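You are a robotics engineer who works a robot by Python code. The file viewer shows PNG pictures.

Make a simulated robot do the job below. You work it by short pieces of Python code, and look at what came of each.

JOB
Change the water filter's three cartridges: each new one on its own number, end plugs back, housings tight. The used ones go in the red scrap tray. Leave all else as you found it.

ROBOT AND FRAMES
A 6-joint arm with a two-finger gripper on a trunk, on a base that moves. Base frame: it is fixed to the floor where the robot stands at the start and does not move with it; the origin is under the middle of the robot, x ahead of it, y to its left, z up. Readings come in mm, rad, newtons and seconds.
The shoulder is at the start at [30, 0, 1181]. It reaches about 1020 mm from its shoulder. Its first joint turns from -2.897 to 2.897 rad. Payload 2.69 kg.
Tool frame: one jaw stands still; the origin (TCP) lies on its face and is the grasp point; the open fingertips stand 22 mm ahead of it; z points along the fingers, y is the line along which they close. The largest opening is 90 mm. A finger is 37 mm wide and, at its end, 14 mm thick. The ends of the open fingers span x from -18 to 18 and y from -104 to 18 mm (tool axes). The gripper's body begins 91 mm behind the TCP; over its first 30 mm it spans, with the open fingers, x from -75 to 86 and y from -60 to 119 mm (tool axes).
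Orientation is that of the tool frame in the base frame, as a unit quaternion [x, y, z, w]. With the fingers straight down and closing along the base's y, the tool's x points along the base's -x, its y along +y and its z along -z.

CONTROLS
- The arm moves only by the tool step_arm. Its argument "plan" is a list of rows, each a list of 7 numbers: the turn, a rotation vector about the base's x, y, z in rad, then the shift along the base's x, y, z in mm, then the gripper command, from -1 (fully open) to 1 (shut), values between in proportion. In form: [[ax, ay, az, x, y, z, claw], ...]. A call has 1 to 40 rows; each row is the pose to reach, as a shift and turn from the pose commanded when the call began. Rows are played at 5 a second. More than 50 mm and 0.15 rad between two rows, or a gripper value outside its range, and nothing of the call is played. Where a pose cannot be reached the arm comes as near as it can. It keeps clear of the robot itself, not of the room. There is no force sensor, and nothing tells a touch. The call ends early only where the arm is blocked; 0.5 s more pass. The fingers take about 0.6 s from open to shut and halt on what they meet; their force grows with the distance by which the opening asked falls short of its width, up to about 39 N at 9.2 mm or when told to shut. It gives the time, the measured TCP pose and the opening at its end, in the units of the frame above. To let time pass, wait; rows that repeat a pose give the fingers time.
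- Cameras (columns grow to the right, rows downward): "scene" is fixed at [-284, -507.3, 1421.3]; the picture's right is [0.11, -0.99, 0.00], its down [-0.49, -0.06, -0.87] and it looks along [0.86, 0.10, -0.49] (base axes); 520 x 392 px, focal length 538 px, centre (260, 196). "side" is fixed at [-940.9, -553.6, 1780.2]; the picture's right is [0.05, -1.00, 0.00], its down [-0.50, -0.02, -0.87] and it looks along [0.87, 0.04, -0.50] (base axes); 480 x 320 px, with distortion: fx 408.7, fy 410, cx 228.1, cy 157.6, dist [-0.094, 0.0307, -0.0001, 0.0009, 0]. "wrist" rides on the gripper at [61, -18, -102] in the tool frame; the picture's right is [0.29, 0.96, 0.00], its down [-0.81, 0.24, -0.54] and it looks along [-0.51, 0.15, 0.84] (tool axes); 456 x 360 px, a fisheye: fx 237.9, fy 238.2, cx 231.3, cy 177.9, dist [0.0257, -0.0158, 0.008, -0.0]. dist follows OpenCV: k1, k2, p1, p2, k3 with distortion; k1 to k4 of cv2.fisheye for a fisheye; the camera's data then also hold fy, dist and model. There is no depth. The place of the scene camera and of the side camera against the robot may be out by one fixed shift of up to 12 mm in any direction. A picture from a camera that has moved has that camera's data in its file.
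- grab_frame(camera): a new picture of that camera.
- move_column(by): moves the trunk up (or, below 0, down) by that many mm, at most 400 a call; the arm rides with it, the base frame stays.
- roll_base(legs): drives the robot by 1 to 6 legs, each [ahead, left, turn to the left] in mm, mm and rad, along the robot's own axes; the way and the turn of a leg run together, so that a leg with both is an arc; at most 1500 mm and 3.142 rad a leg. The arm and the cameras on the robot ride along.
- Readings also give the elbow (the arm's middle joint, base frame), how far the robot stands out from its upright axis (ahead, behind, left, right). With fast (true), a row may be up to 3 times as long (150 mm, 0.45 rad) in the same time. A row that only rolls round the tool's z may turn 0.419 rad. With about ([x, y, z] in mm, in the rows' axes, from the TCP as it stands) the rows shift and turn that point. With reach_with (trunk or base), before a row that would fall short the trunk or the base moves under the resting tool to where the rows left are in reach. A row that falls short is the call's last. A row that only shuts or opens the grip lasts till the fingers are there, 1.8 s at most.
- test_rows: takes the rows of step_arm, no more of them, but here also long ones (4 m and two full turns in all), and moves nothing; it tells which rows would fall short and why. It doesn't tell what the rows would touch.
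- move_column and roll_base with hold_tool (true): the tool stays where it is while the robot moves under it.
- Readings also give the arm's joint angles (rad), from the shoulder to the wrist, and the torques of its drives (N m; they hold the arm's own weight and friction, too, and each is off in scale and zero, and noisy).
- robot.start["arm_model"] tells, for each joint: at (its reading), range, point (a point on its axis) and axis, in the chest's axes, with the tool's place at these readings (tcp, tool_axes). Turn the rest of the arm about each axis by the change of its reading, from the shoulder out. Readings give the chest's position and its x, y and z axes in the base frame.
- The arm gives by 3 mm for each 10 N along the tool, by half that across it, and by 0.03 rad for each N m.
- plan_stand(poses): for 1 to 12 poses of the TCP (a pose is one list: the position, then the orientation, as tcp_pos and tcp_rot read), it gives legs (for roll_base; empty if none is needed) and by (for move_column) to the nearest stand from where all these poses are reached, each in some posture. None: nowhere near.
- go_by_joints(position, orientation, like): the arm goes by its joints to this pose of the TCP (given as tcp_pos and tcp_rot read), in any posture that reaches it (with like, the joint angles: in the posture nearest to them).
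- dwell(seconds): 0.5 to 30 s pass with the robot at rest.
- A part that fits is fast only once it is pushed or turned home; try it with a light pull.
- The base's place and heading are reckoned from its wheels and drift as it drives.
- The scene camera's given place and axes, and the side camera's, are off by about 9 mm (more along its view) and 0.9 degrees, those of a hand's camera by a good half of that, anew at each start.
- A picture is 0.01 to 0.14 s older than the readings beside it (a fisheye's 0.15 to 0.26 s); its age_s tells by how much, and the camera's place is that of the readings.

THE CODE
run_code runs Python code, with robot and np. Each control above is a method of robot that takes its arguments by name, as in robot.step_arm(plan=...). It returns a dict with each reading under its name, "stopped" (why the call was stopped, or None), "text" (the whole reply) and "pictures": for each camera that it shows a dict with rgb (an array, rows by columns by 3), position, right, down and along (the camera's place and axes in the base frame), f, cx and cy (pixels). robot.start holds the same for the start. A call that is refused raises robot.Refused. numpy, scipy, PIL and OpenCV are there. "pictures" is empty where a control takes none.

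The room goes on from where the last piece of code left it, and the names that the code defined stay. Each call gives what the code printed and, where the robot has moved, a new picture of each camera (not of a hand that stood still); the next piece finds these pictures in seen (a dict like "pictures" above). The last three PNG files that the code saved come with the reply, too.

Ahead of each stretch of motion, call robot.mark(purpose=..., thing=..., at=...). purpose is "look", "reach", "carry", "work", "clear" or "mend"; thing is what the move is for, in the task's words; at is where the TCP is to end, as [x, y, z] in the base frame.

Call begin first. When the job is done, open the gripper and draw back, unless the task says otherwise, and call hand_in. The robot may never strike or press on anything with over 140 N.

Request:
begin()

```text
The code runs in /workdir/runs/start0.
time: 0.0
tcp_pos: [171.5, -502.5, 1068.1]
tcp_rot: [0.001, 1.0, 0.0, -0.001]
finger_gap: 89.8
joint angles: [1.297, 0.456, 0.0, 1.847, 0.0, 0.84, -1.297]
joint torques: [0.65, -29.07, 1.41, -9.95, 0.24, 0.19, 0.07]
elbow: [86.4, -204.4, 1527.7]
trunk travel left (down, up): [-250.0, 290.0]
robot x, y, heading: [2.4, -2.1, -0.004]
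stands out: [270.0, 270.0, 270.0, 610.0]
chest position: [1.7, -3.0, 1180.5]
chest axes: [[1.0, 0.0, -0.0011], [0.0, 1.0, 0.0025], [0.0011, -0.0025, 1.0]]
at 0 s; pictures: scene, wrist, side
```

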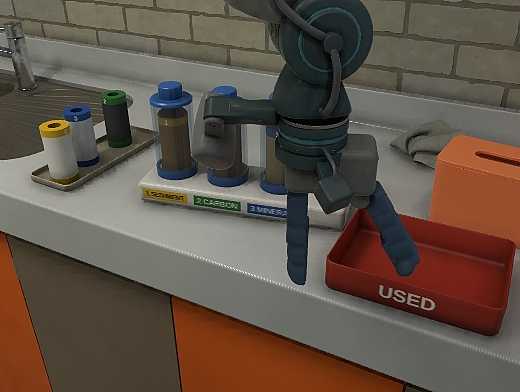

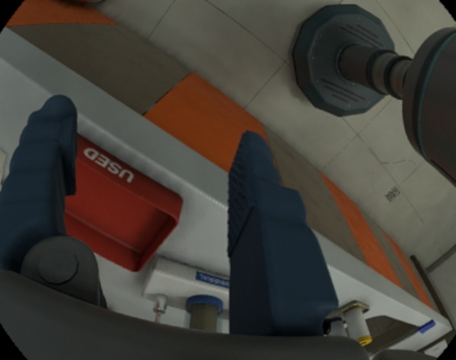

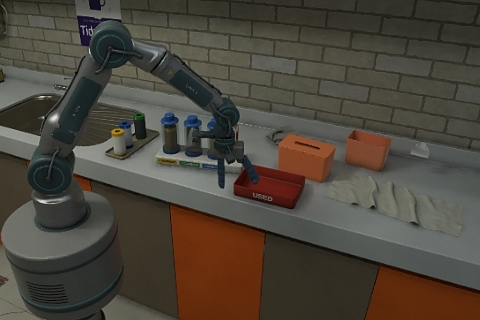

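```python
import cv2, json
from PIL import Image
s=robot.start
for k,v in s.items():
    if k!='pictures': print(k, v)
for c,p in s['pictures'].items():
    print(c,{k:v for k,v in p.items() if k!='rgb'})
def up(rgb,box,z,name):
    x0,y0,x1,y1=box
    im=cv2.resize(rgb[y0:y1,x0:x1],None,fx=z,fy=z,interpolation=cv2.INTER_CUBIC)
    Image.fromarray(im).save(name)
P=s['pictures']
up(P['scene']['rgb'],(20,60,200,210),6,'a.png')
up(P['scene']['rgb'],(130,70,370,250),5,'b.png')
up(P['side']['rgb'],(90,90,320,220),5,'c.png')
```

```text
stopped None
text time: 0.0
tcp_pos: [171.5, -502.5, 1068.1]
tcp_rot: [0.001, 1.0, 0.0, -0.001]
finger_gap: 89.8
joint angles: [1.297, 0.456, 0.0, 1.847, 0.0, 0.84, -1.297]
joint torques: [0.65, -29.07, 1.41, -9.95, 0.24, 0.19, 0.07]
elbow: [86.4, -204.4, 1527.7]
trunk travel left (down, up): [-250.0, 290.0]
robot x, y, heading: [2.4, -2.1, -0.004]
stands out: [270.0, 270.0, 270.0, 610.0]
chest position: [1.7, -3.0, 1180.5]
chest axes: [[1.0, 0.0, -0.0011], [0.0, 1.0, 0.0025], [0.0011, -0.0025, 1.0]]
time 0.0
tcp_pos [171.5, -502.5, 1068.1]
tcp_rot [0.001, 1.0, 0.0, -0.001]
finger_gap 89.8
joint angles [1.297, 0.456, 0.0, 1.847, 0.0, 0.84, -1.297]
joint torques [0.65, -29.07, 1.41, -9.95, 0.24, 0.19, 0.07]
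elbow [86.4, -204.4, 1527.7]
trunk travel left (down, up) [-250.0, 290.0]
robot x, y, heading [2.4, -2.1, -0.004]
stands out [270.0, 270.0, 270.0, 610.0]
chest position [1.7, -3.0, 1180.5]
chest axes [[1.0, 0.0, -0.0011], [0.0, 1.0, 0.0025], [0.0011, -0.0025, 1.0]]
arm_model {'at': [1.29626, 0.45483, 0.0, 1.84603, -0.00052, 0.83915, -1.29591], 'range': [[-2.86234, 2.86234], [-1.46608, 2.05949], [0.0, 0.0], [0.03491, 2.56563], [-2.86234, 2.86234], [-2.00713, 2.00713], [-3.00197, 3.00197]], 'point': [[28.9, 2.5, -172.4], [28.7, 3.0, 0.7], [43.1, -48.2, 110.1], [86.3, -201.9, 348.3], [117.7, -313.3, 298.1], [169.3, -496.4, 128.8], [169.4, -496.6, 58.8]], 'axis': [[0.0011, -0.0025, -1.0], [0.9625, 0.2711, 0.0004], [0.0, 0.0, 0.0], [0.9625, 0.2711, 0.0004], [0.2027, -0.7189, -0.6649], [0.9625, 0.2714, 0.0], [0.0012, -0.0041, -1.0]], 'slides': [False, False, False, False, False, False, False], 'tcp': [169.6, -497.3, -109.2], 'tool_axes': [[-1.0, 0.0, -0.0012], [0.0, 1.0, -0.0041], [0.0012, -0.0041, -1.0]]}
scene {'position': array([-284. , -507.3, 1421.3]), 'right': array([ 0.1137, -0.9935,  0.    ]), 'down': array([-0.4916, -0.0562, -0.869 ]), 'along': array([ 0.8634,  0.0988, -0.4948]), 'f': 538.5, 'cx': 260.0, 'cy': 196.0, 'age_s': 0.036}
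wrist {'position': array([ 111.5, -521.1, 1170.9]), 'right': array([-0.2889,  0.9574,  0.0011]), 'down': array([0.8079, 0.2432, 0.5368]), 'along': array([ 0.5136,  0.156 , -0.8438]), 'f': 237.9, 'cx': 231.3, 'cy': 177.9, 'fy': 238.2, 'dist': array([ 0.0257, -0.0158,  0.008 , -0.    ]), 'model': 'fisheye', 'age_s': 0.174}
side {'position': array([-940.9, -553.6, 1780.2]), 'right': array([ 0.0457, -0.999 ,  0.    ]), 'down': array([-0.497 , -0.0227, -0.8675]), 'along': array([ 0.8666,  0.0397, -0.4975]), 'f': 408.7, 'cx': 228.1, 'cy': 157.6, 'fy': 410.0, 'dist': array([-0.094 ,  0.0307, -0.0001,  0.0009,  0.    ]), 'model': 'radial', 'age_s': 0.03}
at 0 s; pictures: a.png, b.png, c.png
```

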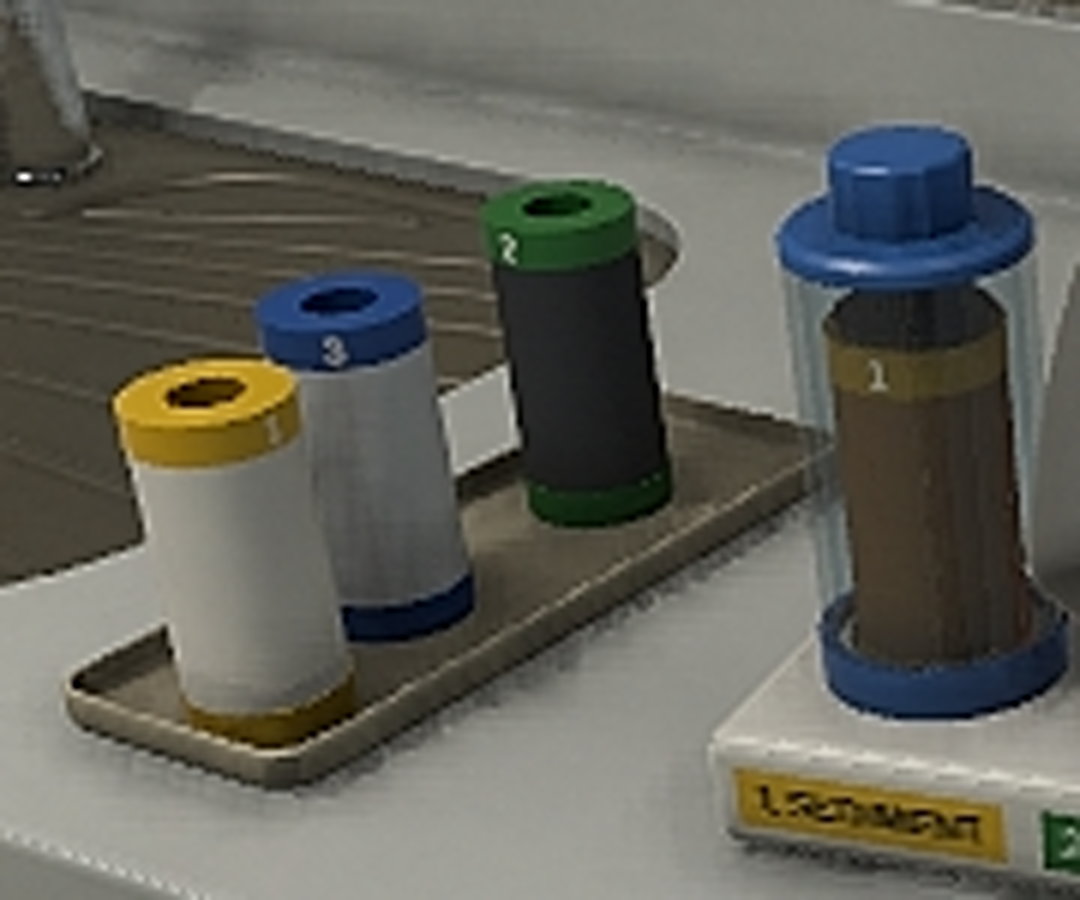

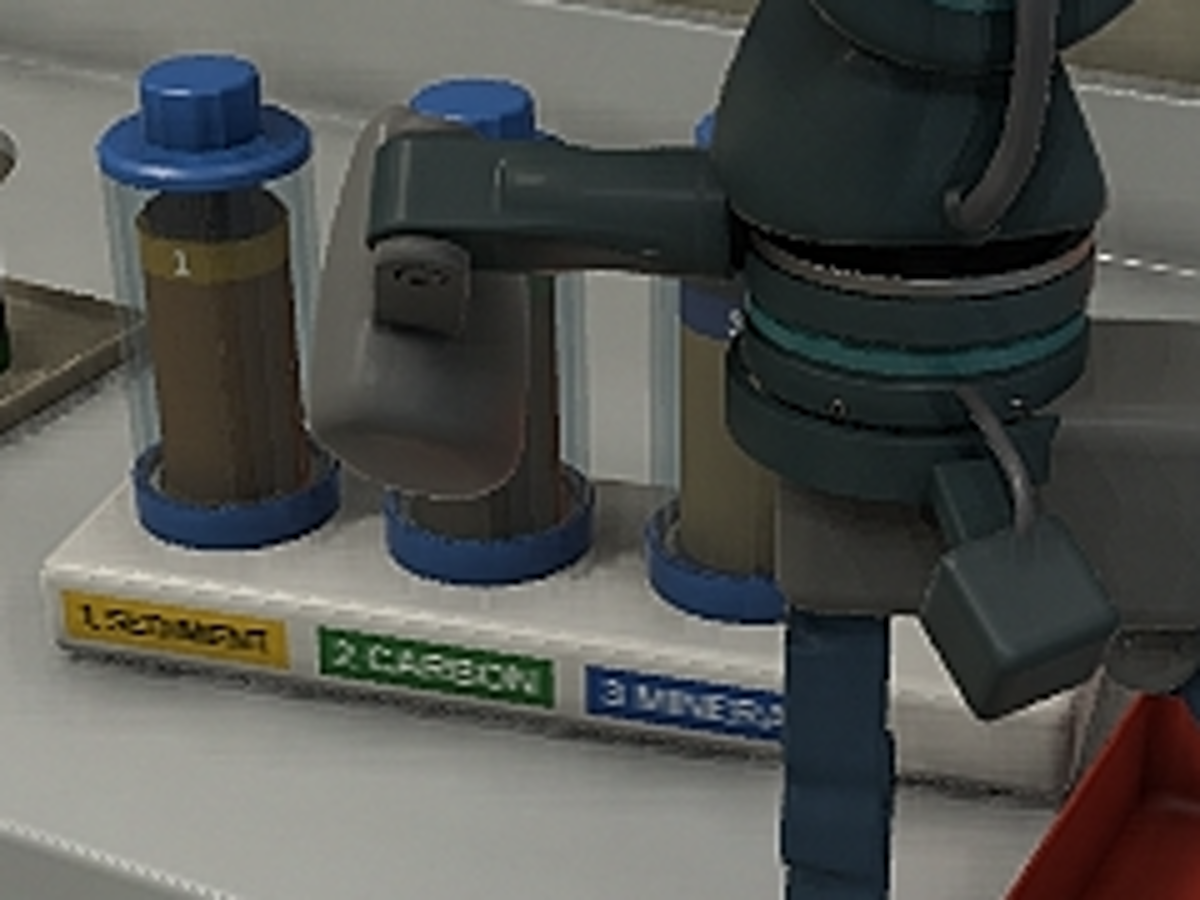

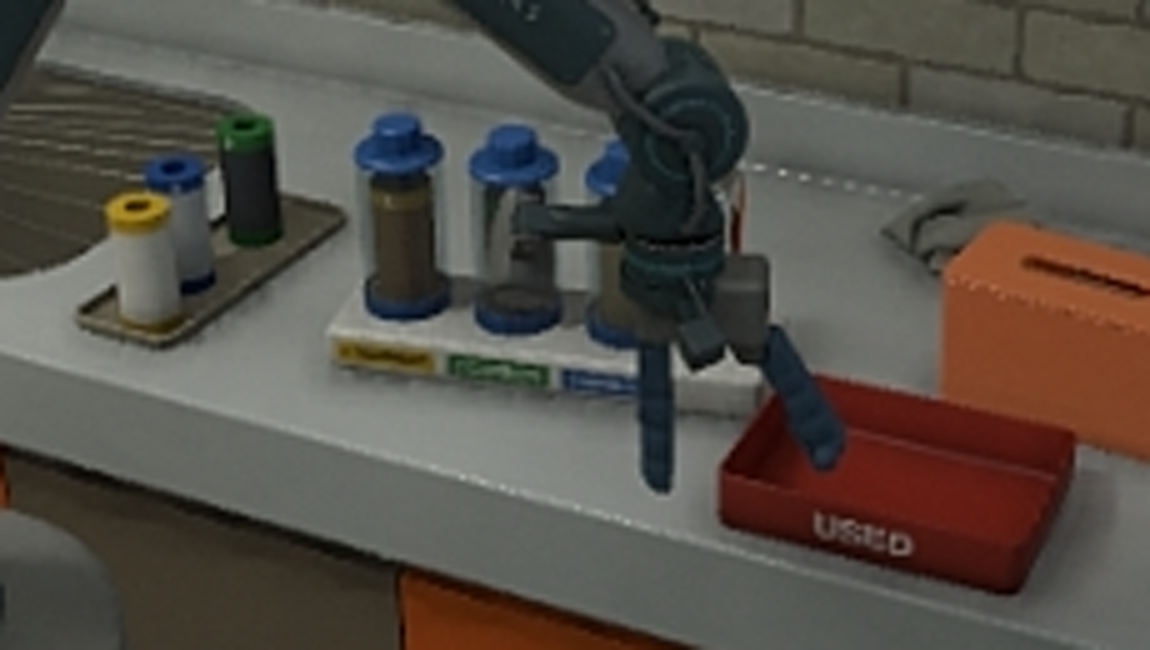

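```python
from scipy.spatial.transform import Rotation as Rot
def axes(p): return np.array([p['right'],p['down'],p['along']],float)
def ray(p,u,v):
    fx=p['f'];fy=p.get('fy',fx)
    K=np.array([[fx,0,p['cx']],[0,fy,p['cy']],[0,0,1.]])
    pt=np.array([[[u,v]]],float)
    m=p.get('model')
    if m=='fisheye': x,y=cv2.fisheye.undistortPoints(pt,K,np.array(p['dist'],float))[0,0]
    elif m: x,y=cv2.undistortPoints(pt,K,np.array(p['dist'],float))[0,0]
    else: x,y=(u-p['cx'])/fx,(v-p['cy'])/fy
    d=axes(p).T@np.array([x,y,1.]); return np.array(p['position'],float),d/np.linalg.norm(d)
def proj(p,X):
    X=np.atleast_2d(np.array(X,float)); c=(X-p['position'])@axes(p).T
    fx=p['f'];fy=p.get('fy',fx); m=p.get('model')
    if m=='fisheye':
        r=np.hypot(c[:,0],c[:,1]); th=np.arctan2(r,c[:,2]); k=p['dist']
        td=th*(1+k[0]*th**2+k[1]*th**4+k[2]*th**6+k[3]*th**8)
        x=c[:,0]/np.maximum(r,1e-9)*td;y=c[:,1]/np.maximum(r,1e-9)*td
    else:
        x=c[:,0]/c[:,2];y=c[:,1]/c[:,2]
        if m:
            k1,k2,p1,p2,k3=p['dist'];r2=x*x+y*y;g=1+k1*r2+k2*r2**2+k3*r2**3
            x,y=x*g+2*p1*x*y+p2*(r2+2*x*x), y*g+p1*(r2+2*y*y)+2*p2*x*y
    return np.stack([fx*x+p['cx'],fy*y+p['cy']],1)
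def tri(obs):
    A=np.zeros((3,3));b=np.zeros(3);rs=[]
    for p,u,v in obs:
        o,d=ray(p,u,v);M=np.eye(3)-np.outer(d,d);A+=M;b+=M@o;rs.append((o,M))
    X=np.linalg.solve(A,b);return X.round(1),[round(float(np.linalg.norm(M@(X-o))),1) for o,M in rs]
def onz(p,u,v,z):
    o,d=ray(p,u,v);return (o+d*(z-o[2])/d[2]).round(1)
def upg(rgb,box,z,name,step=10,pts=None):
    x0,y0,x1,y1=box
    im=cv2.resize(np.ascontiguousarray(rgb[y0:y1,x0:x1]),None,fx=z,fy=z,interpolation=cv2.INTER_CUBIC)
    for x in range((x0//step+1)*step,x1,step):
        X=int((x-x0+.5)*z);cv2.line(im,(X,0),(X,8),(255,255,0),1);cv2.putText(im,str(x),(X-12,20),0,.36,(255,255,0),1)
    for y in range((y0//step+1)*step,y1,step):
        Y=int((y-y0+.5)*z);cv2.line(im,(0,Y),(8,Y),(255,255,0),1);cv2.putText(im,str(y),(10,Y+4),0,.36,(255,255,0),1)
    if pts is not None:
        for u,v in pts:
            if np.isfinite(u) and abs(u)<5000 and abs(v)<5000: cv2.circle(im,(int((u-x0+.5)*z),int((v-y0+.5)*z)),1,(255,0,255),-1)
    Image.fromarray(im).save(name)
upg(P['wrist']['rgb'],(0,100,456,360),3,'a.png',20)
upg(P['side']['rgb'],(200,90,330,220),8,'b.png')
S,D,W=P['scene'],P['side'],P['wrist']
print('knob1',tri([(S,169.7,85),(D,169.3,114.3)]))
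print('yel',tri([(S,54,125),(D,117.5,131)]))
print('blue',tri([(S,76.3,109.5),(D,124.5,123)]))
print('green',tri([(S,112.7,93.5),(D,138.5,114.5)]))
print('tray fl',tri([(S,326,290),(D,234,194)]))
print('tray fr',tri([(S,495,335),(D,292,208)]))
print('base fl',tri([(S,139,184),(D,155.5,156)]))
```

```text
knob1 (array([ 482.1, -272.8, 1156.9]), [12.2, 12.2])
yel (array([ 599.1,  -14.7, 1028.4]), [12.9, 12.9])
blue (array([ 665.5,  -29.5, 1035. ]), [13.4, 13.4])
green (array([ 722.5,  -82.7, 1050.8]), [14.2, 14.2])
tray fl (array([ 400.6, -525.8,  852.7]), [12.4, 12.4])
tray fr (array([ 232.7, -733.1,  927. ]), [17.9, 17.9])
base fl (array([ 601.8, -166. ,  909.8]), [13.5, 13.5])
at 0 s; pictures: a.png, b.png
```

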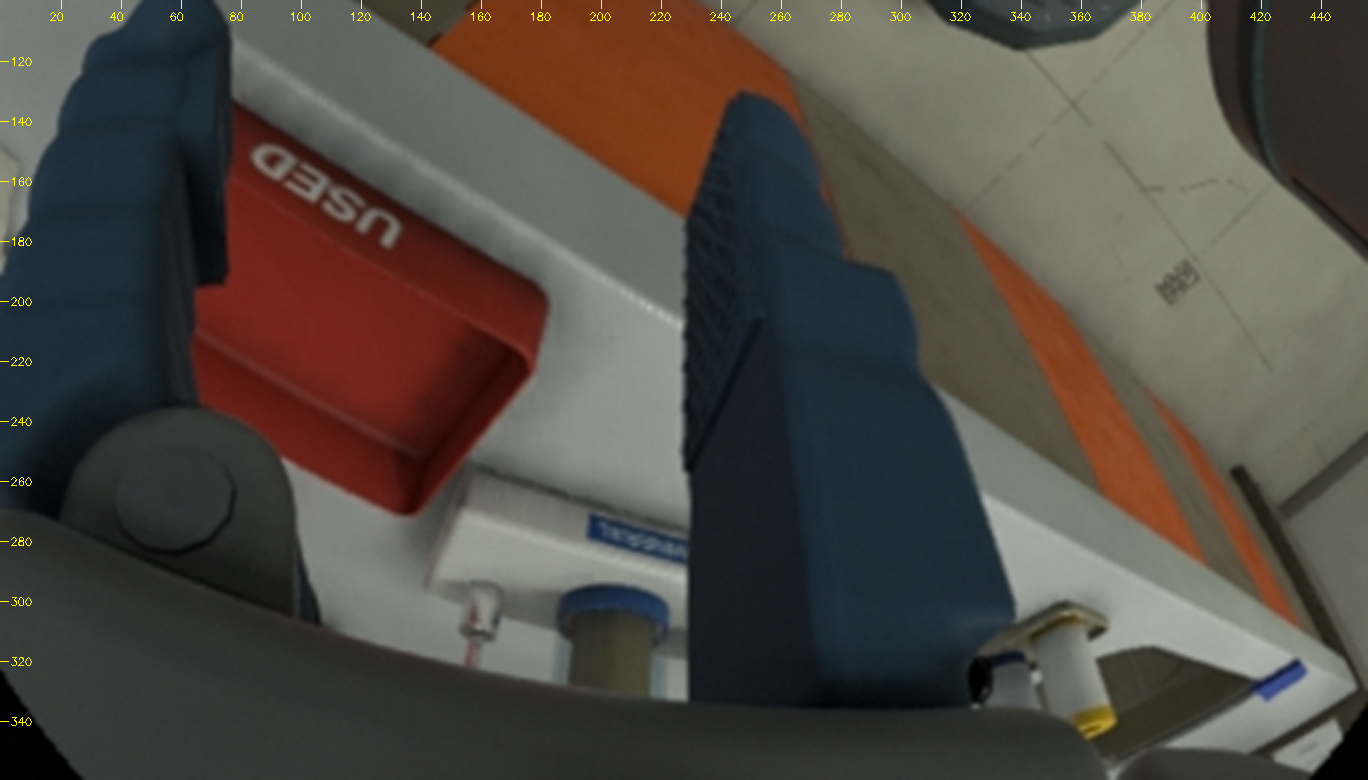

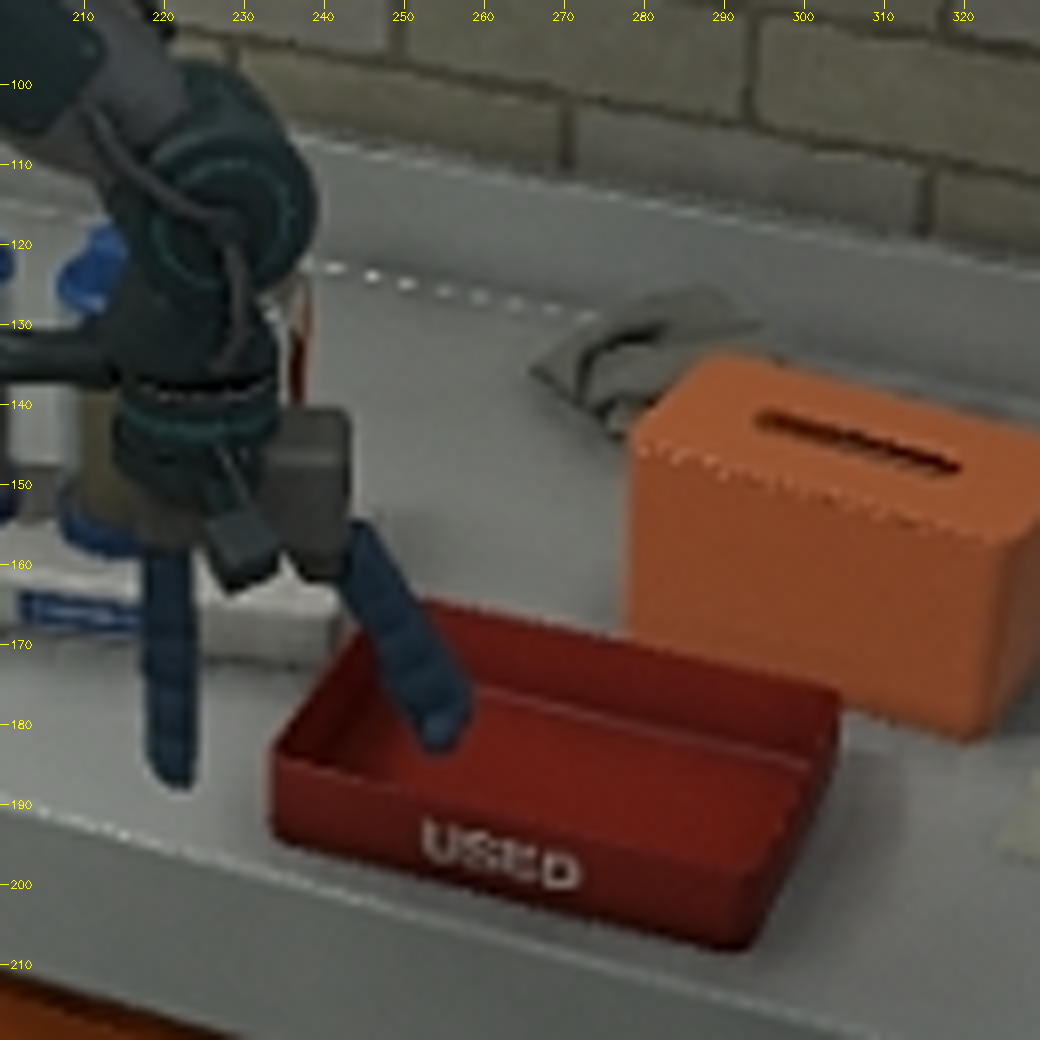

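```python
print('tray fl bot',tri([(S,327,287),(W,181,197)]), tri([(D,234.5,193),(W,181,197)]))
print('tray fl top',tri([(S,326.5,257),(W,176,221)]),tri([(D,234,184),(W,176,221)]))
print('tray bl top',tri([(S,359,209),(W,135,271)]))
print('base fr bot',tri([(S,343,229),(W,156,255)]),tri([(D,242,173),(W,156,255)]))
print('yel top',tri([(S,54,125),(W,364,341)]),tri([(D,117.5,131),(W,364,341)]))
print('U',tri([(S,384,293),(W,126,174)]),tri([(D,254.5,194.5),(W,126,174)]))
print('D',tri([(S,429,304),(W,90,154)]),tri([(D,270,199),(W,90,154)]))
t=np.array(s['tcp_pos'])
print(proj(S,[t,t+[0,0,-22],t+[0,8,-22]]),proj(D,[t,t+[0,0,-22],t+[0,8,-22]]),proj(W,[t,t+[0,0,-22],t+[-18,0,-22],t+[18,0,-22]]))
upg(S['rgb'],(260,90,440,300),5,'a.png')
upg(W['rgb'],(130,240,240,345),9,'b.png')
```

```text
tray fl bot (array([ 268.2, -529.8,  975.3]), [1.4, 1.4]) (array([ 326. , -525.4,  901.7]), [5.8, 5.8])
tray fl top (array([ 231. , -525.9, 1049.5]), [0.3, 0.3]) (array([ 348.9, -523.4,  927.6]), [6.8, 6.8])
tray bl top (array([ 395.6, -571.4, 1008. ]), [10.3, 10.3])
base fr bot (array([ 197.6, -534.6, 1109.2]), [5.7, 5.7]) (array([ 446.6, -549.2,  918.7]), [5.1, 5.1])
yel top (array([ 603. ,  -13. , 1022.8]), [16.1, 16.1]) (array([ 601. ,   -6.9, 1010.2]), [3.2, 3.2])
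U (array([ 264. , -597.9,  971.3]), [6.6, 6.6]) (array([ 286.3, -599.1,  929.2]), [7.1, 7.1])
D (array([ 267.9, -656. ,  951.5]), [9.6, 9.6]) (array([ 274.7, -655. ,  921.1]), [7.9, 7.9])
[[304.5389247  274.36891174]
 [303.70214298 290.66494111]
 [296.26574616 290.11868641]] [[228.03517922 177.38387105]
 [228.03629519 183.09387722]
 [225.58427405 183.03158088]] [[232.01200508 173.57876736]
 [231.87379895 153.99551744]
 [241.29644969 126.30991133]
 [223.49848616 178.77861327]]
at 0 s; pictures: a.png, b.png
```

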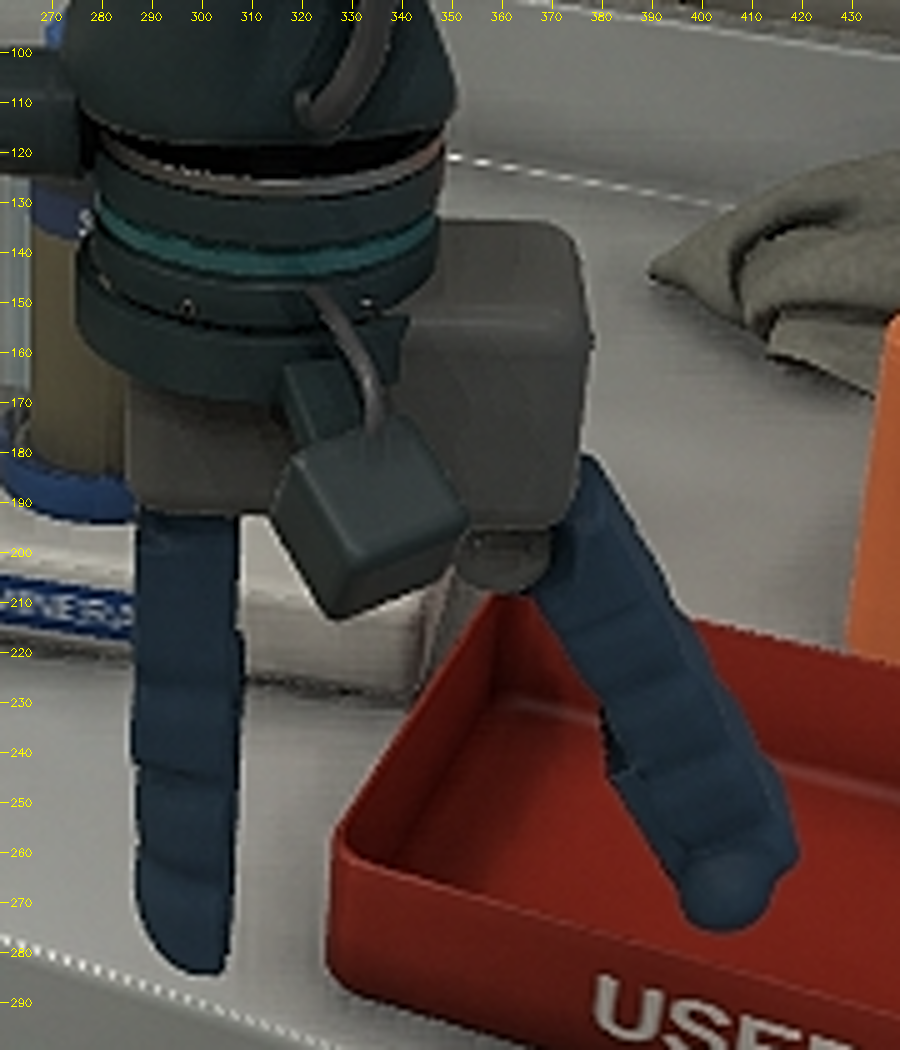

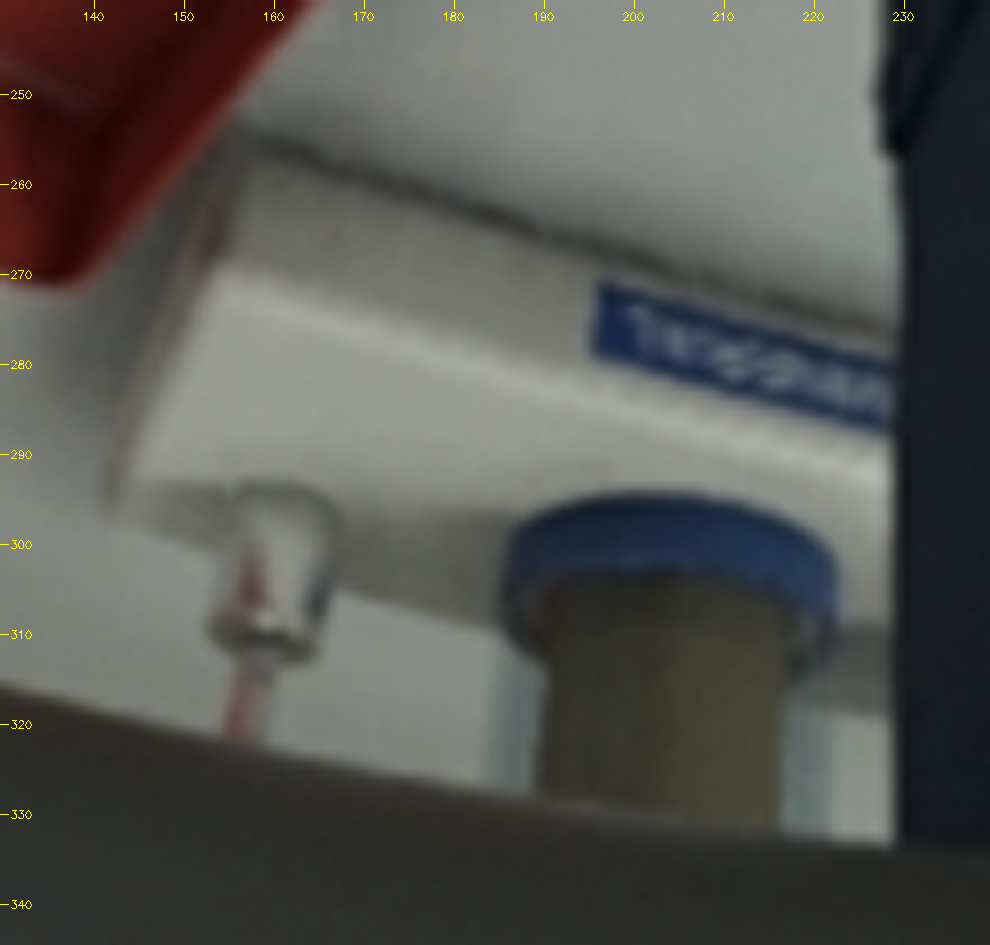

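```python
R0=Rot.from_matrix(np.diag([-1.,1,-1]))
def RY(psi): return Rot.from_rotvec([0,0,psi])*R0
st={'p':np.array(s['tcp_pos'],float),'R':Rot.from_quat(s['tcp_rot']),'g':-1.0}
LOG=[{'tag':'start','r':s,'pics':s['pictures']}]
def gcmd(gap): return float(np.clip(1-2*gap/90.,-1,1))
def rows_from(poses):
    return [list((R*st['R'].inv()).as_rotvec())+list(np.array(p)-st['p'])+[g] for p,R,g in poses]
def show(r):
    q=Rot.from_quat(r['tcp_rot']); e=(q*st['R'].inv()).as_rotvec()
    print('t',r['time'],'stop',r['stopped'],'tcp',r['tcp_pos'],'err',(np.array(r['tcp_pos'])-st['p']).round(1),e.round(3),'gap',r['finger_gap'])
    print('  j',r['joint angles'],'tq',r['joint torques'])
def play(poses,tag='',**kw):
    r=None
    for i in range(0,len(poses),40):
        ch=poses[i:i+40]
        r=robot.step_arm(plan=[[float(x) for x in row] for row in rows_from(ch)],**kw)
        if r['stopped']:
            print('STOPPED',r['text']); st['p']=np.array(r['tcp_pos'],float); st['R']=Rot.from_quat(r['tcp_rot']); st['g']=ch[-1][2]
            LOG.append({'tag':tag,'r':r,'pics':r['pictures']}); return r
        st['p']=np.array(ch[-1][0],float);st['R']=ch[-1][1];st['g']=ch[-1][2]
    LOG.append({'tag':tag,'r':r,'pics':r['pictures']}); show(r); return r
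def line(p,R,g,n,p0=None,Ra=None,g0=None,ease=True):
    p0=st['p'] if p0 is None else np.array(p0,float); Ra=st['R'] if Ra is None else Ra; g0=st['g'] if g0 is None else g0
    rv=(R*Ra.inv()).as_rotvec(); out=[]
    for i in range(1,n+1):
        t=i/n
        if ease: t=t*t*(3-2*t)*0.6+0.4*t
        out.append((p0+(np.array(p)-p0)*t,Rot.from_rotvec(rv*t)*Ra,g0+(g-g0)*t))
    return out
for nm,uv,z in [('c1',(177,169),960),('c2',(228,176),960),('c3',(280,184),960),('k1',(169.7,85),1090),('k1',(169.7,85),1110)]:
    print(nm,onz(S,*uv,z))
robot.mark(purpose='reach',thing='housing 1',at=[550,-270,1200])
a=line([340,-430,1230],RY(0),-1,8)
print(robot.test_rows(plan=rows_from(a))['text'])
r=play(a,'A')
print(r['pictures'].keys())
```

```text
c1 [ 606.  -246.9  960. ]
c2 [ 588.6 -347.8  960. ]
c3 [ 568.5 -446.   960. ]
k1 [ 708.5 -216.6 1090. ]
k1 [ 648.6 -234.2 1110. ]
every row is in reach
t 2.9 stop None tcp [339.0, -430.0, 1232.5] err [-1.   0.   2.5] [ 0.     0.002 -0.002] gap 89.8
  j [0.948, 0.305, 0.0, 1.599, 0.0, 1.237, -0.948] tq [0.97, -27.2, 0.66, -11.25, 0.18, 0.07, -0.01]
dict_keys([])
at 3 s; pictures: scene, wrist, side
```

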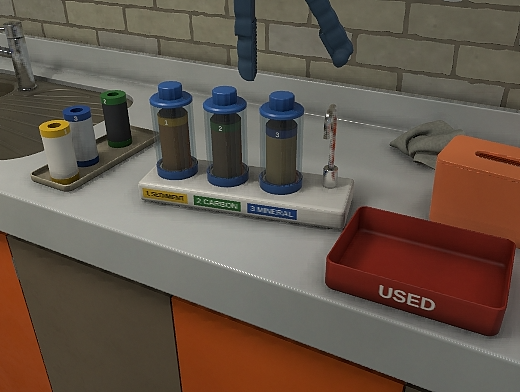

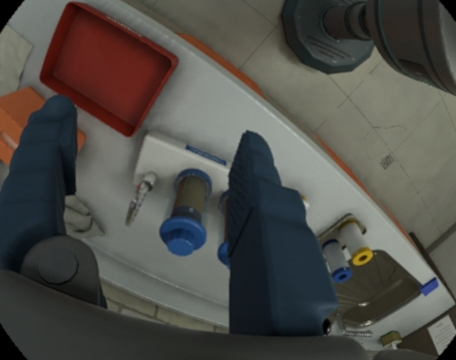

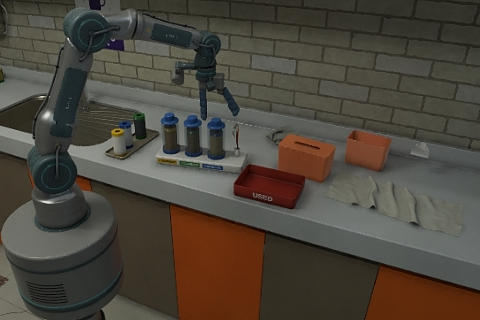

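```python
A={k:dict(v) for k,v in seen.items()}
print({k:v for k,v in A['wrist'].items() if k!='rgb'})
upg(A['scene']['rgb'],(130,70,370,240),6,'a.png')
upg(A['wrist']['rgb'],(110,110,250,280),7,'b.png')
upg(A['wrist']['rgb'],(290,180,400,300),8,'c.png')
```

```text
{'position': array([ 279.3, -449.2, 1334.7]), 'right': array([-0.2884,  0.9575,  0.0011]), 'down': array([0.8092, 0.2432, 0.5348]), 'along': array([ 0.5118,  0.1552, -0.845 ]), 'f': 237.9, 'cx': 231.3, 'cy': 177.9, 'fy': 238.2, 'dist': array([ 0.0257, -0.0158,  0.008 , -0.    ]), 'model': 'fisheye', 'age_s': 0.158}
at 3 s; pictures: a.png, b.png, c.png
```

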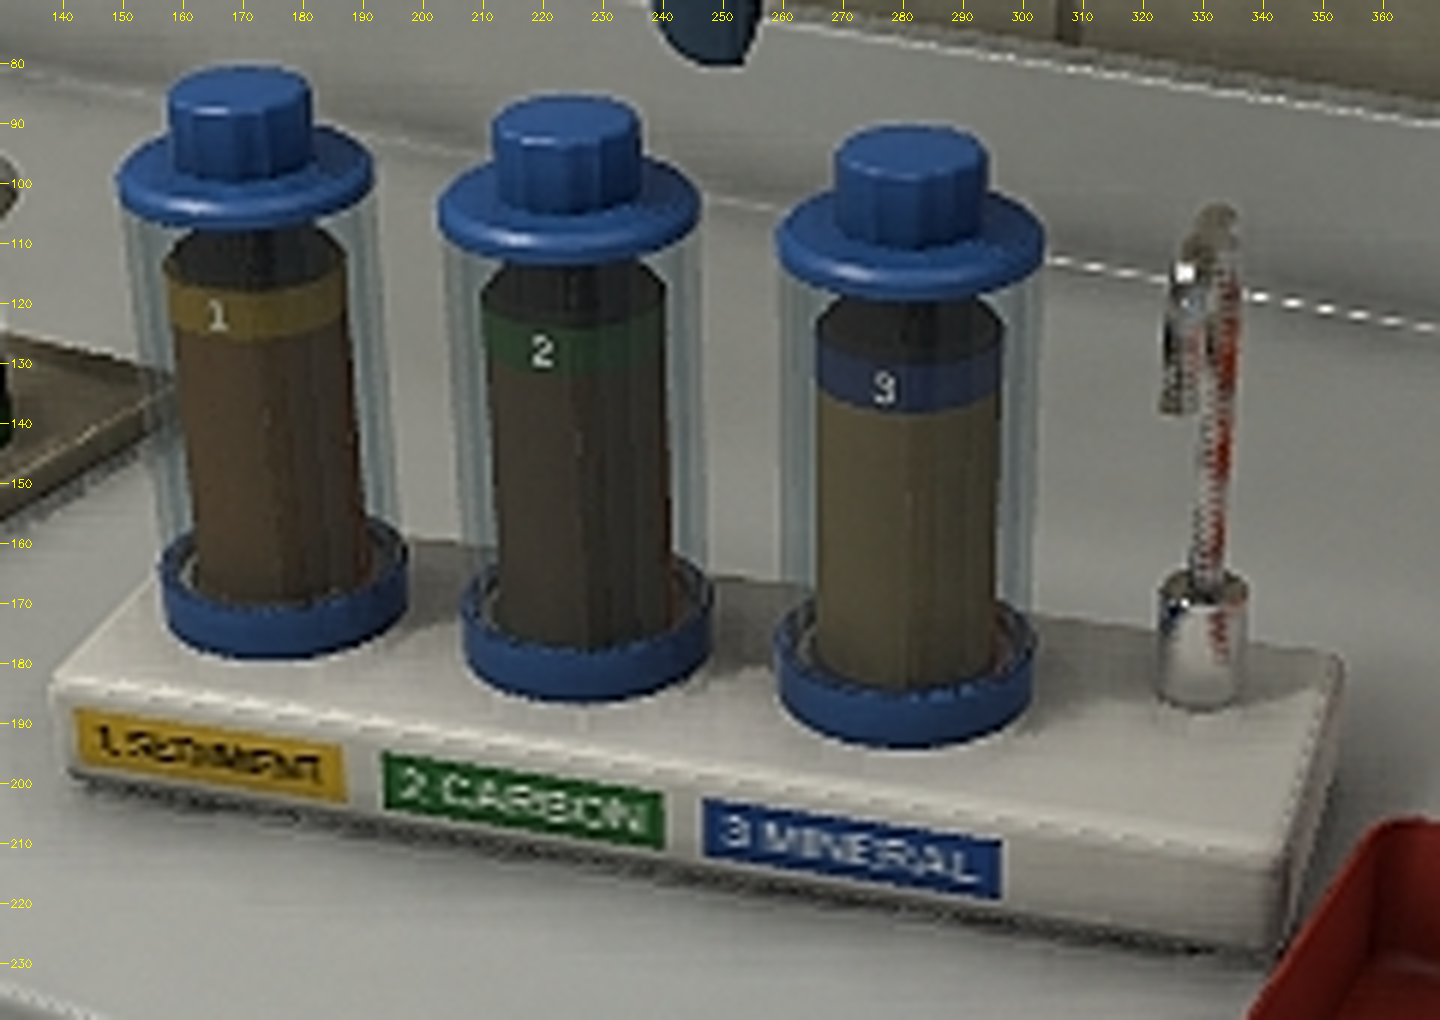

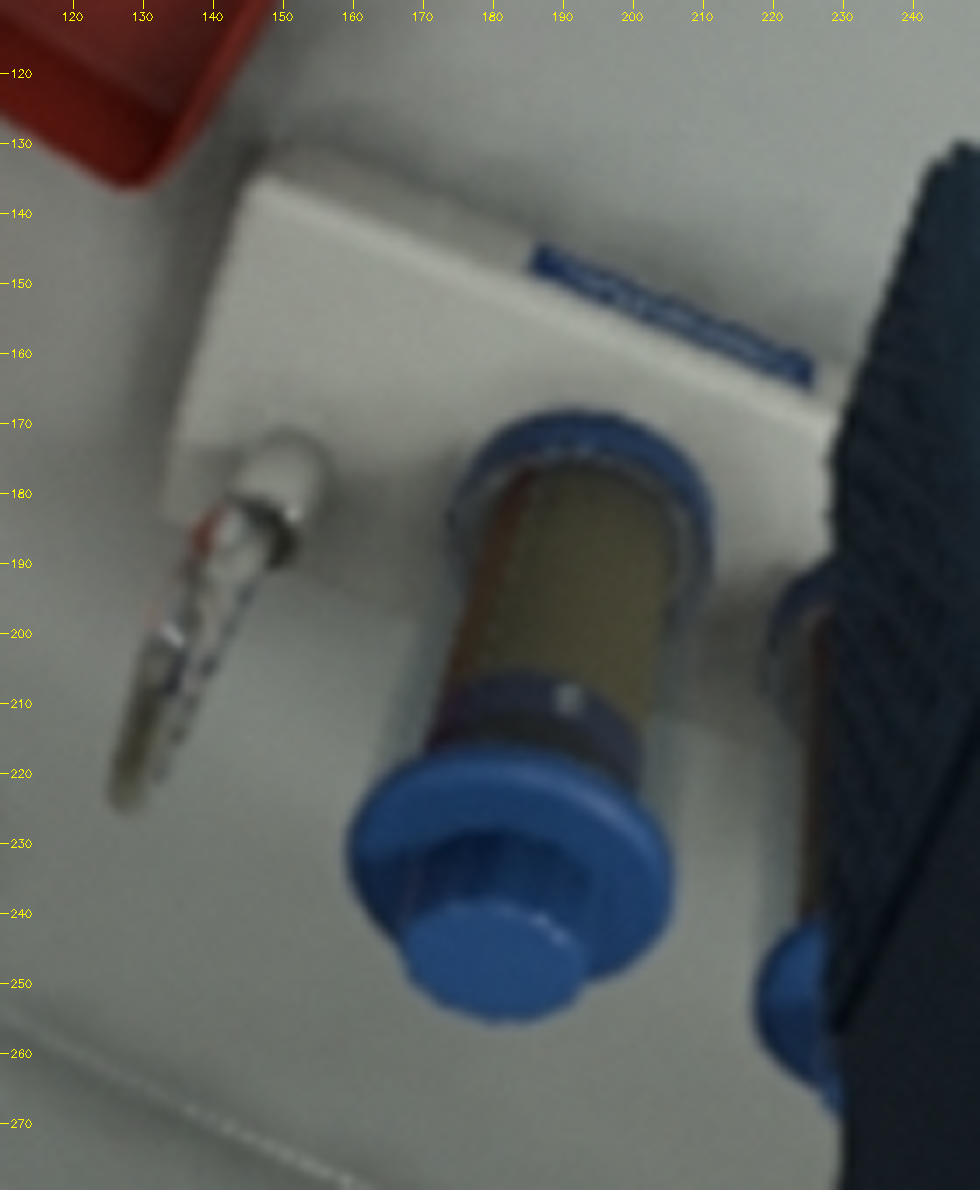

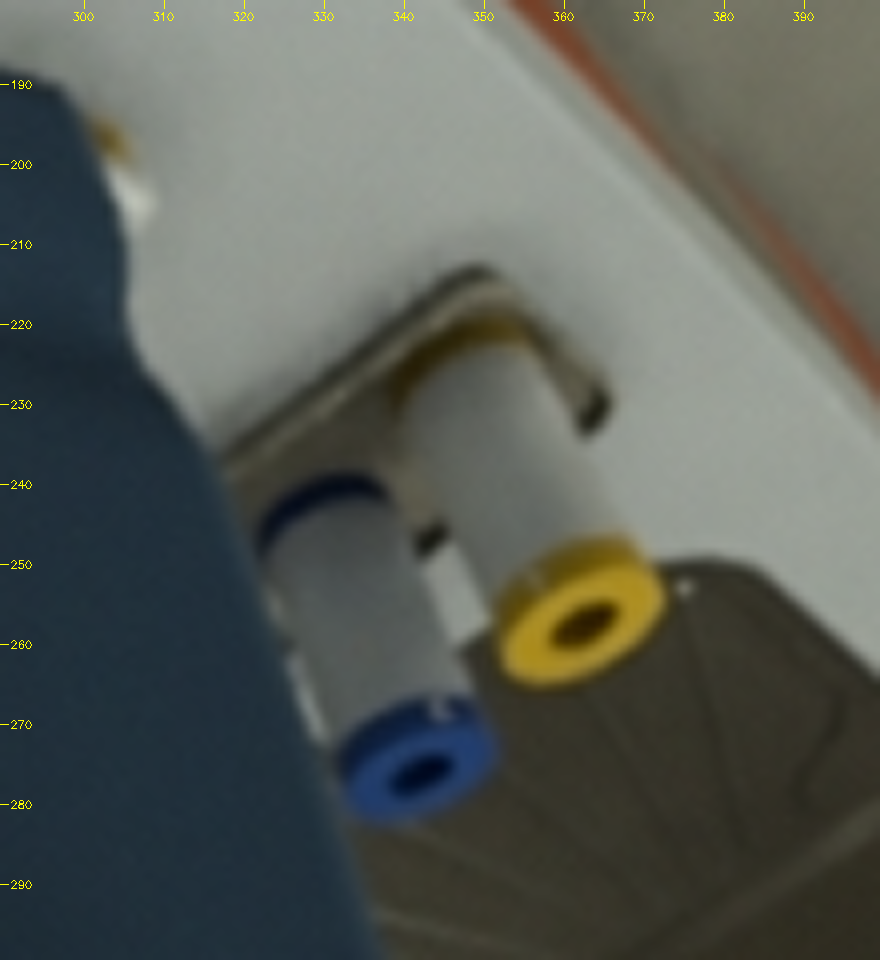

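```python
SA,WA,DA=A['scene'],A['wrist'],A['side']
print('knob3',tri([(SA,281.3,95.5),(WA,180.7,247)]))
print('yel',tri([(SA,54,125),(WA,362.5,257.7)]),tri([(W,364,341),(WA,362.5,257.7)]))
print('blue',tri([(SA,76.3,109.5),(WA,342,276.3)]))
print('label3 TR',tri([(SA,296.3,209.3),(WA,184.8,148)]),tri([(W,195,280),(WA,184.8,148)]))
print('label3 BR',tri([(SA,296,219.3),(WA,187,144)]),tri([(W,196,270.7),(WA,187,144)]))
print('tray bl top',tri([(SA,361,207),(WA,129,135)]),tri([(W,135,271),(WA,129,135)]))
print('digit3',tri([(SA,276.7,134),(WA,190.8,209)]))
t=np.array(r['tcp_pos'])
print(proj(SA,[t+[0,5,-22],t+[18,5,-22],t+[-18,5,-22]]),proj(DA,[t+[0,5,-22]]))
upg(DA['rgb'],(95,60,255,180),8,'a.png')
upg(WA['rgb'],(20,0,260,140),5,'b.png')
```

```text
knob3 (array([ 504.3, -447.2, 1147.7]), [2.6, 2.6])
yel (array([ 584. ,  -35.9, 1040.1]), [10.0, 10.0]) (array([ 611.4,    1.2, 1003.2]), [3.7, 3.7])
blue (array([ 653.2,  -50.1, 1044.2]), [10.6, 10.6])
label3 TR (array([ 465.6, -478.2,  970.2]), [2.6, 2.6]) (array([ 484.5, -477.5,  931.7]), [1.0, 1.0])
label3 BR (array([ 467.1, -477.8,  950.1]), [3.0, 3.0]) (array([ 486.3, -477. ,  909.3]), [0.5, 0.5])
tray bl top (array([ 462.9, -578.6,  981.3]), [4.9, 4.9]) (array([ 479.4, -584.8,  945.3]), [1.3, 1.3])
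digit3 (array([ 490.9, -443.5, 1089.9]), [1.3, 1.3])
[[250.9495973   90.25399833]
 [252.81593736  85.56593905]
 [248.99187246  95.17160701]] [[207.66877181 115.17499715]]
at 3 s; pictures: a.png, b.png
```

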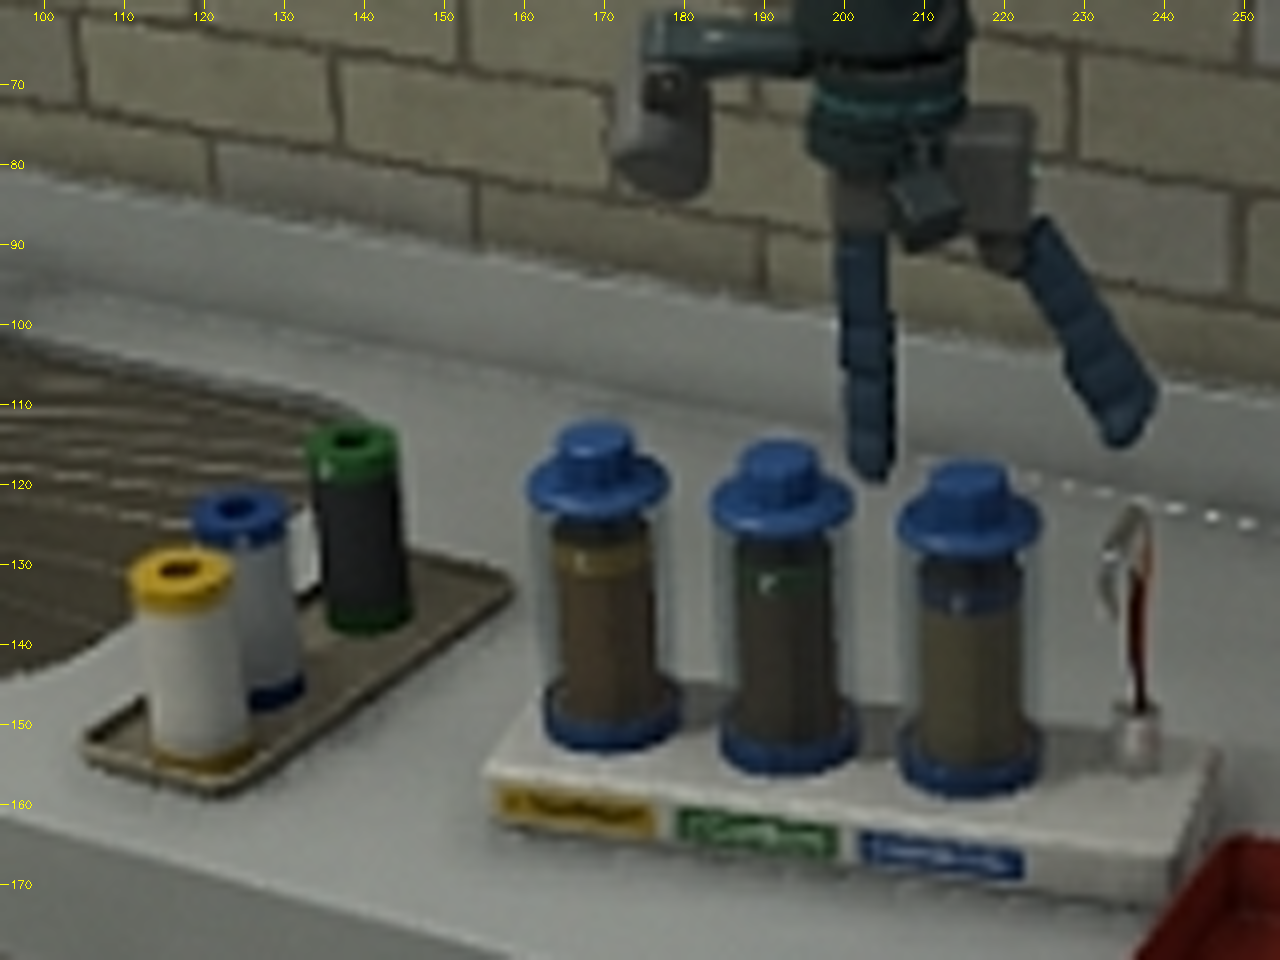

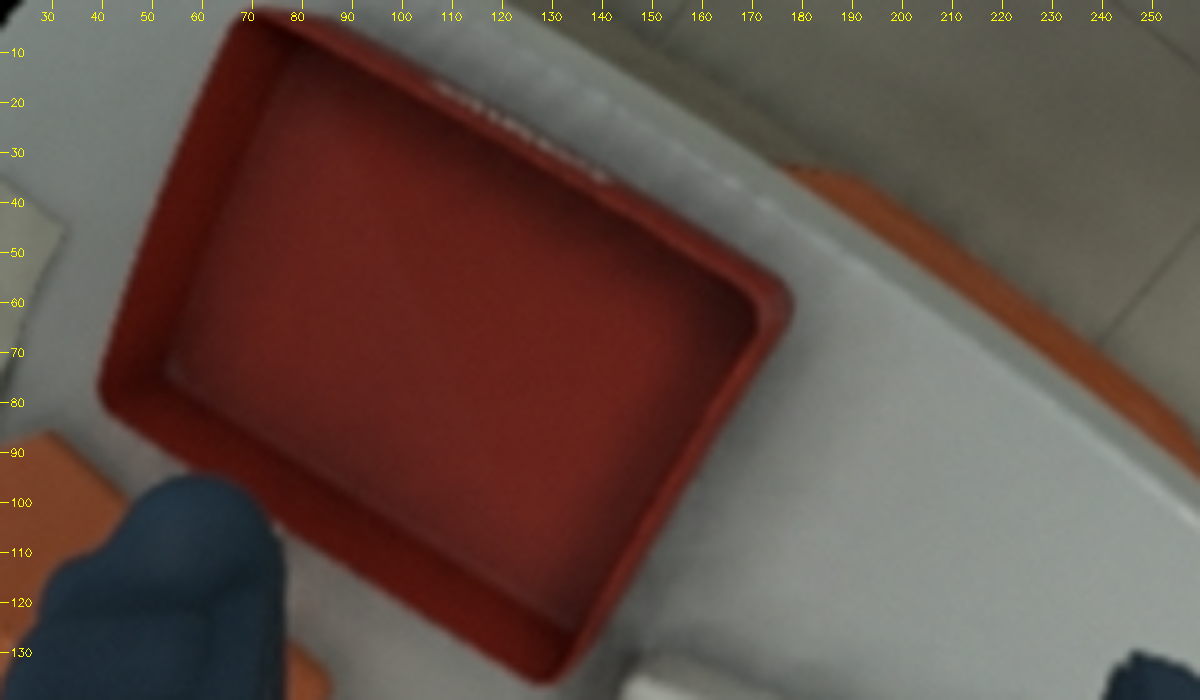

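```python
robot.mark(purpose='reach',thing='housing 1',at=[560,-255,1110])
a=line([490,-295,1225],RY(-1.3),-0.7,11)
print(robot.test_rows(plan=rows_from(a))['text'])
r=play(a,'B')
```

```text
every row is in reach
Traceback (most recent call last):
  File "code7", line 5, in <module>
    r=play(a,'B')
  File "code4", line 17, in play
    r=robot.step_arm(plan=[[float(x) for x in row] for row in rows_from(ch)],**kw)
Refused: row 6 steps farther than a row can; nothing moved
at 3 s; pictures: scene, wrist, side
```

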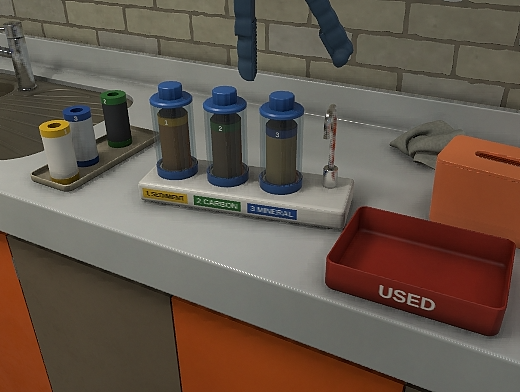

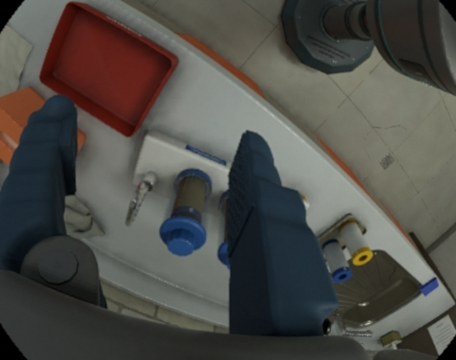

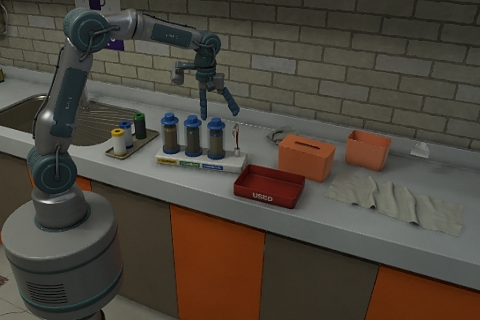

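```python
a=line([490,-295,1225],RY(-1.3),-0.7,12)
r=play(a,'B')
```

```text
t 5.8 stop None tcp [489.9, -294.2, 1225.0] err [-0.1  0.8  0. ] [ 0.002 -0.001  0.003] gap 77.0
  j [0.571, 0.346, 0.0, 1.555, 0.002, 1.237, 0.726] tq [0.95, -27.53, 0.18, -10.82, 0.34, -0.08, -0.03]
at 6 s; pictures: scene, wrist, side
```

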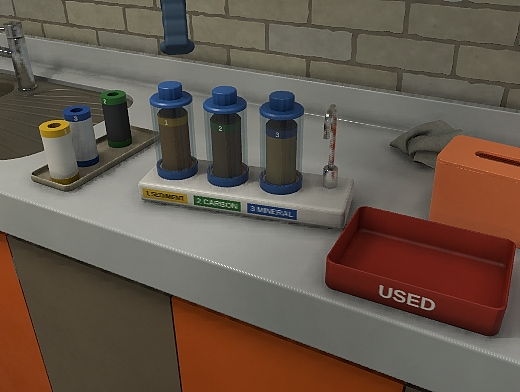

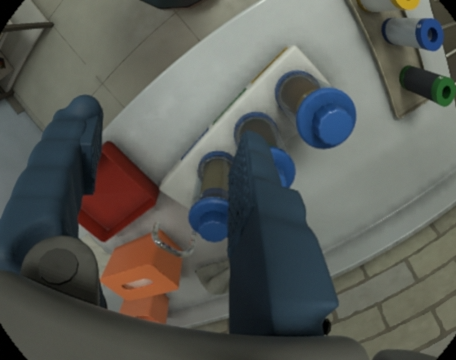

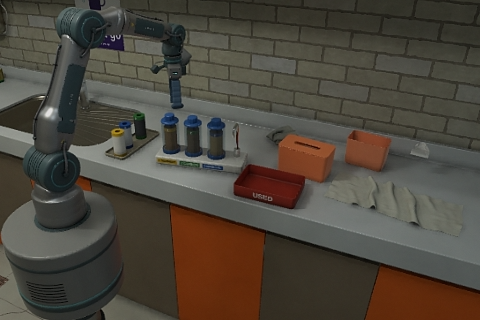

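```python
B={k:dict(v) for k,v in seen.items()}; rB=r
WB=B['wrist']
upg(WB['rgb'],(230,35,370,195),7,'a.png')
upg(WB['rgb'],(350,0,456,125),9,'b.png')
upg(WB['rgb'],(90,130,240,260),8,'c.png')
```

```text
at 6 s; pictures: a.png, b.png, c.png
```

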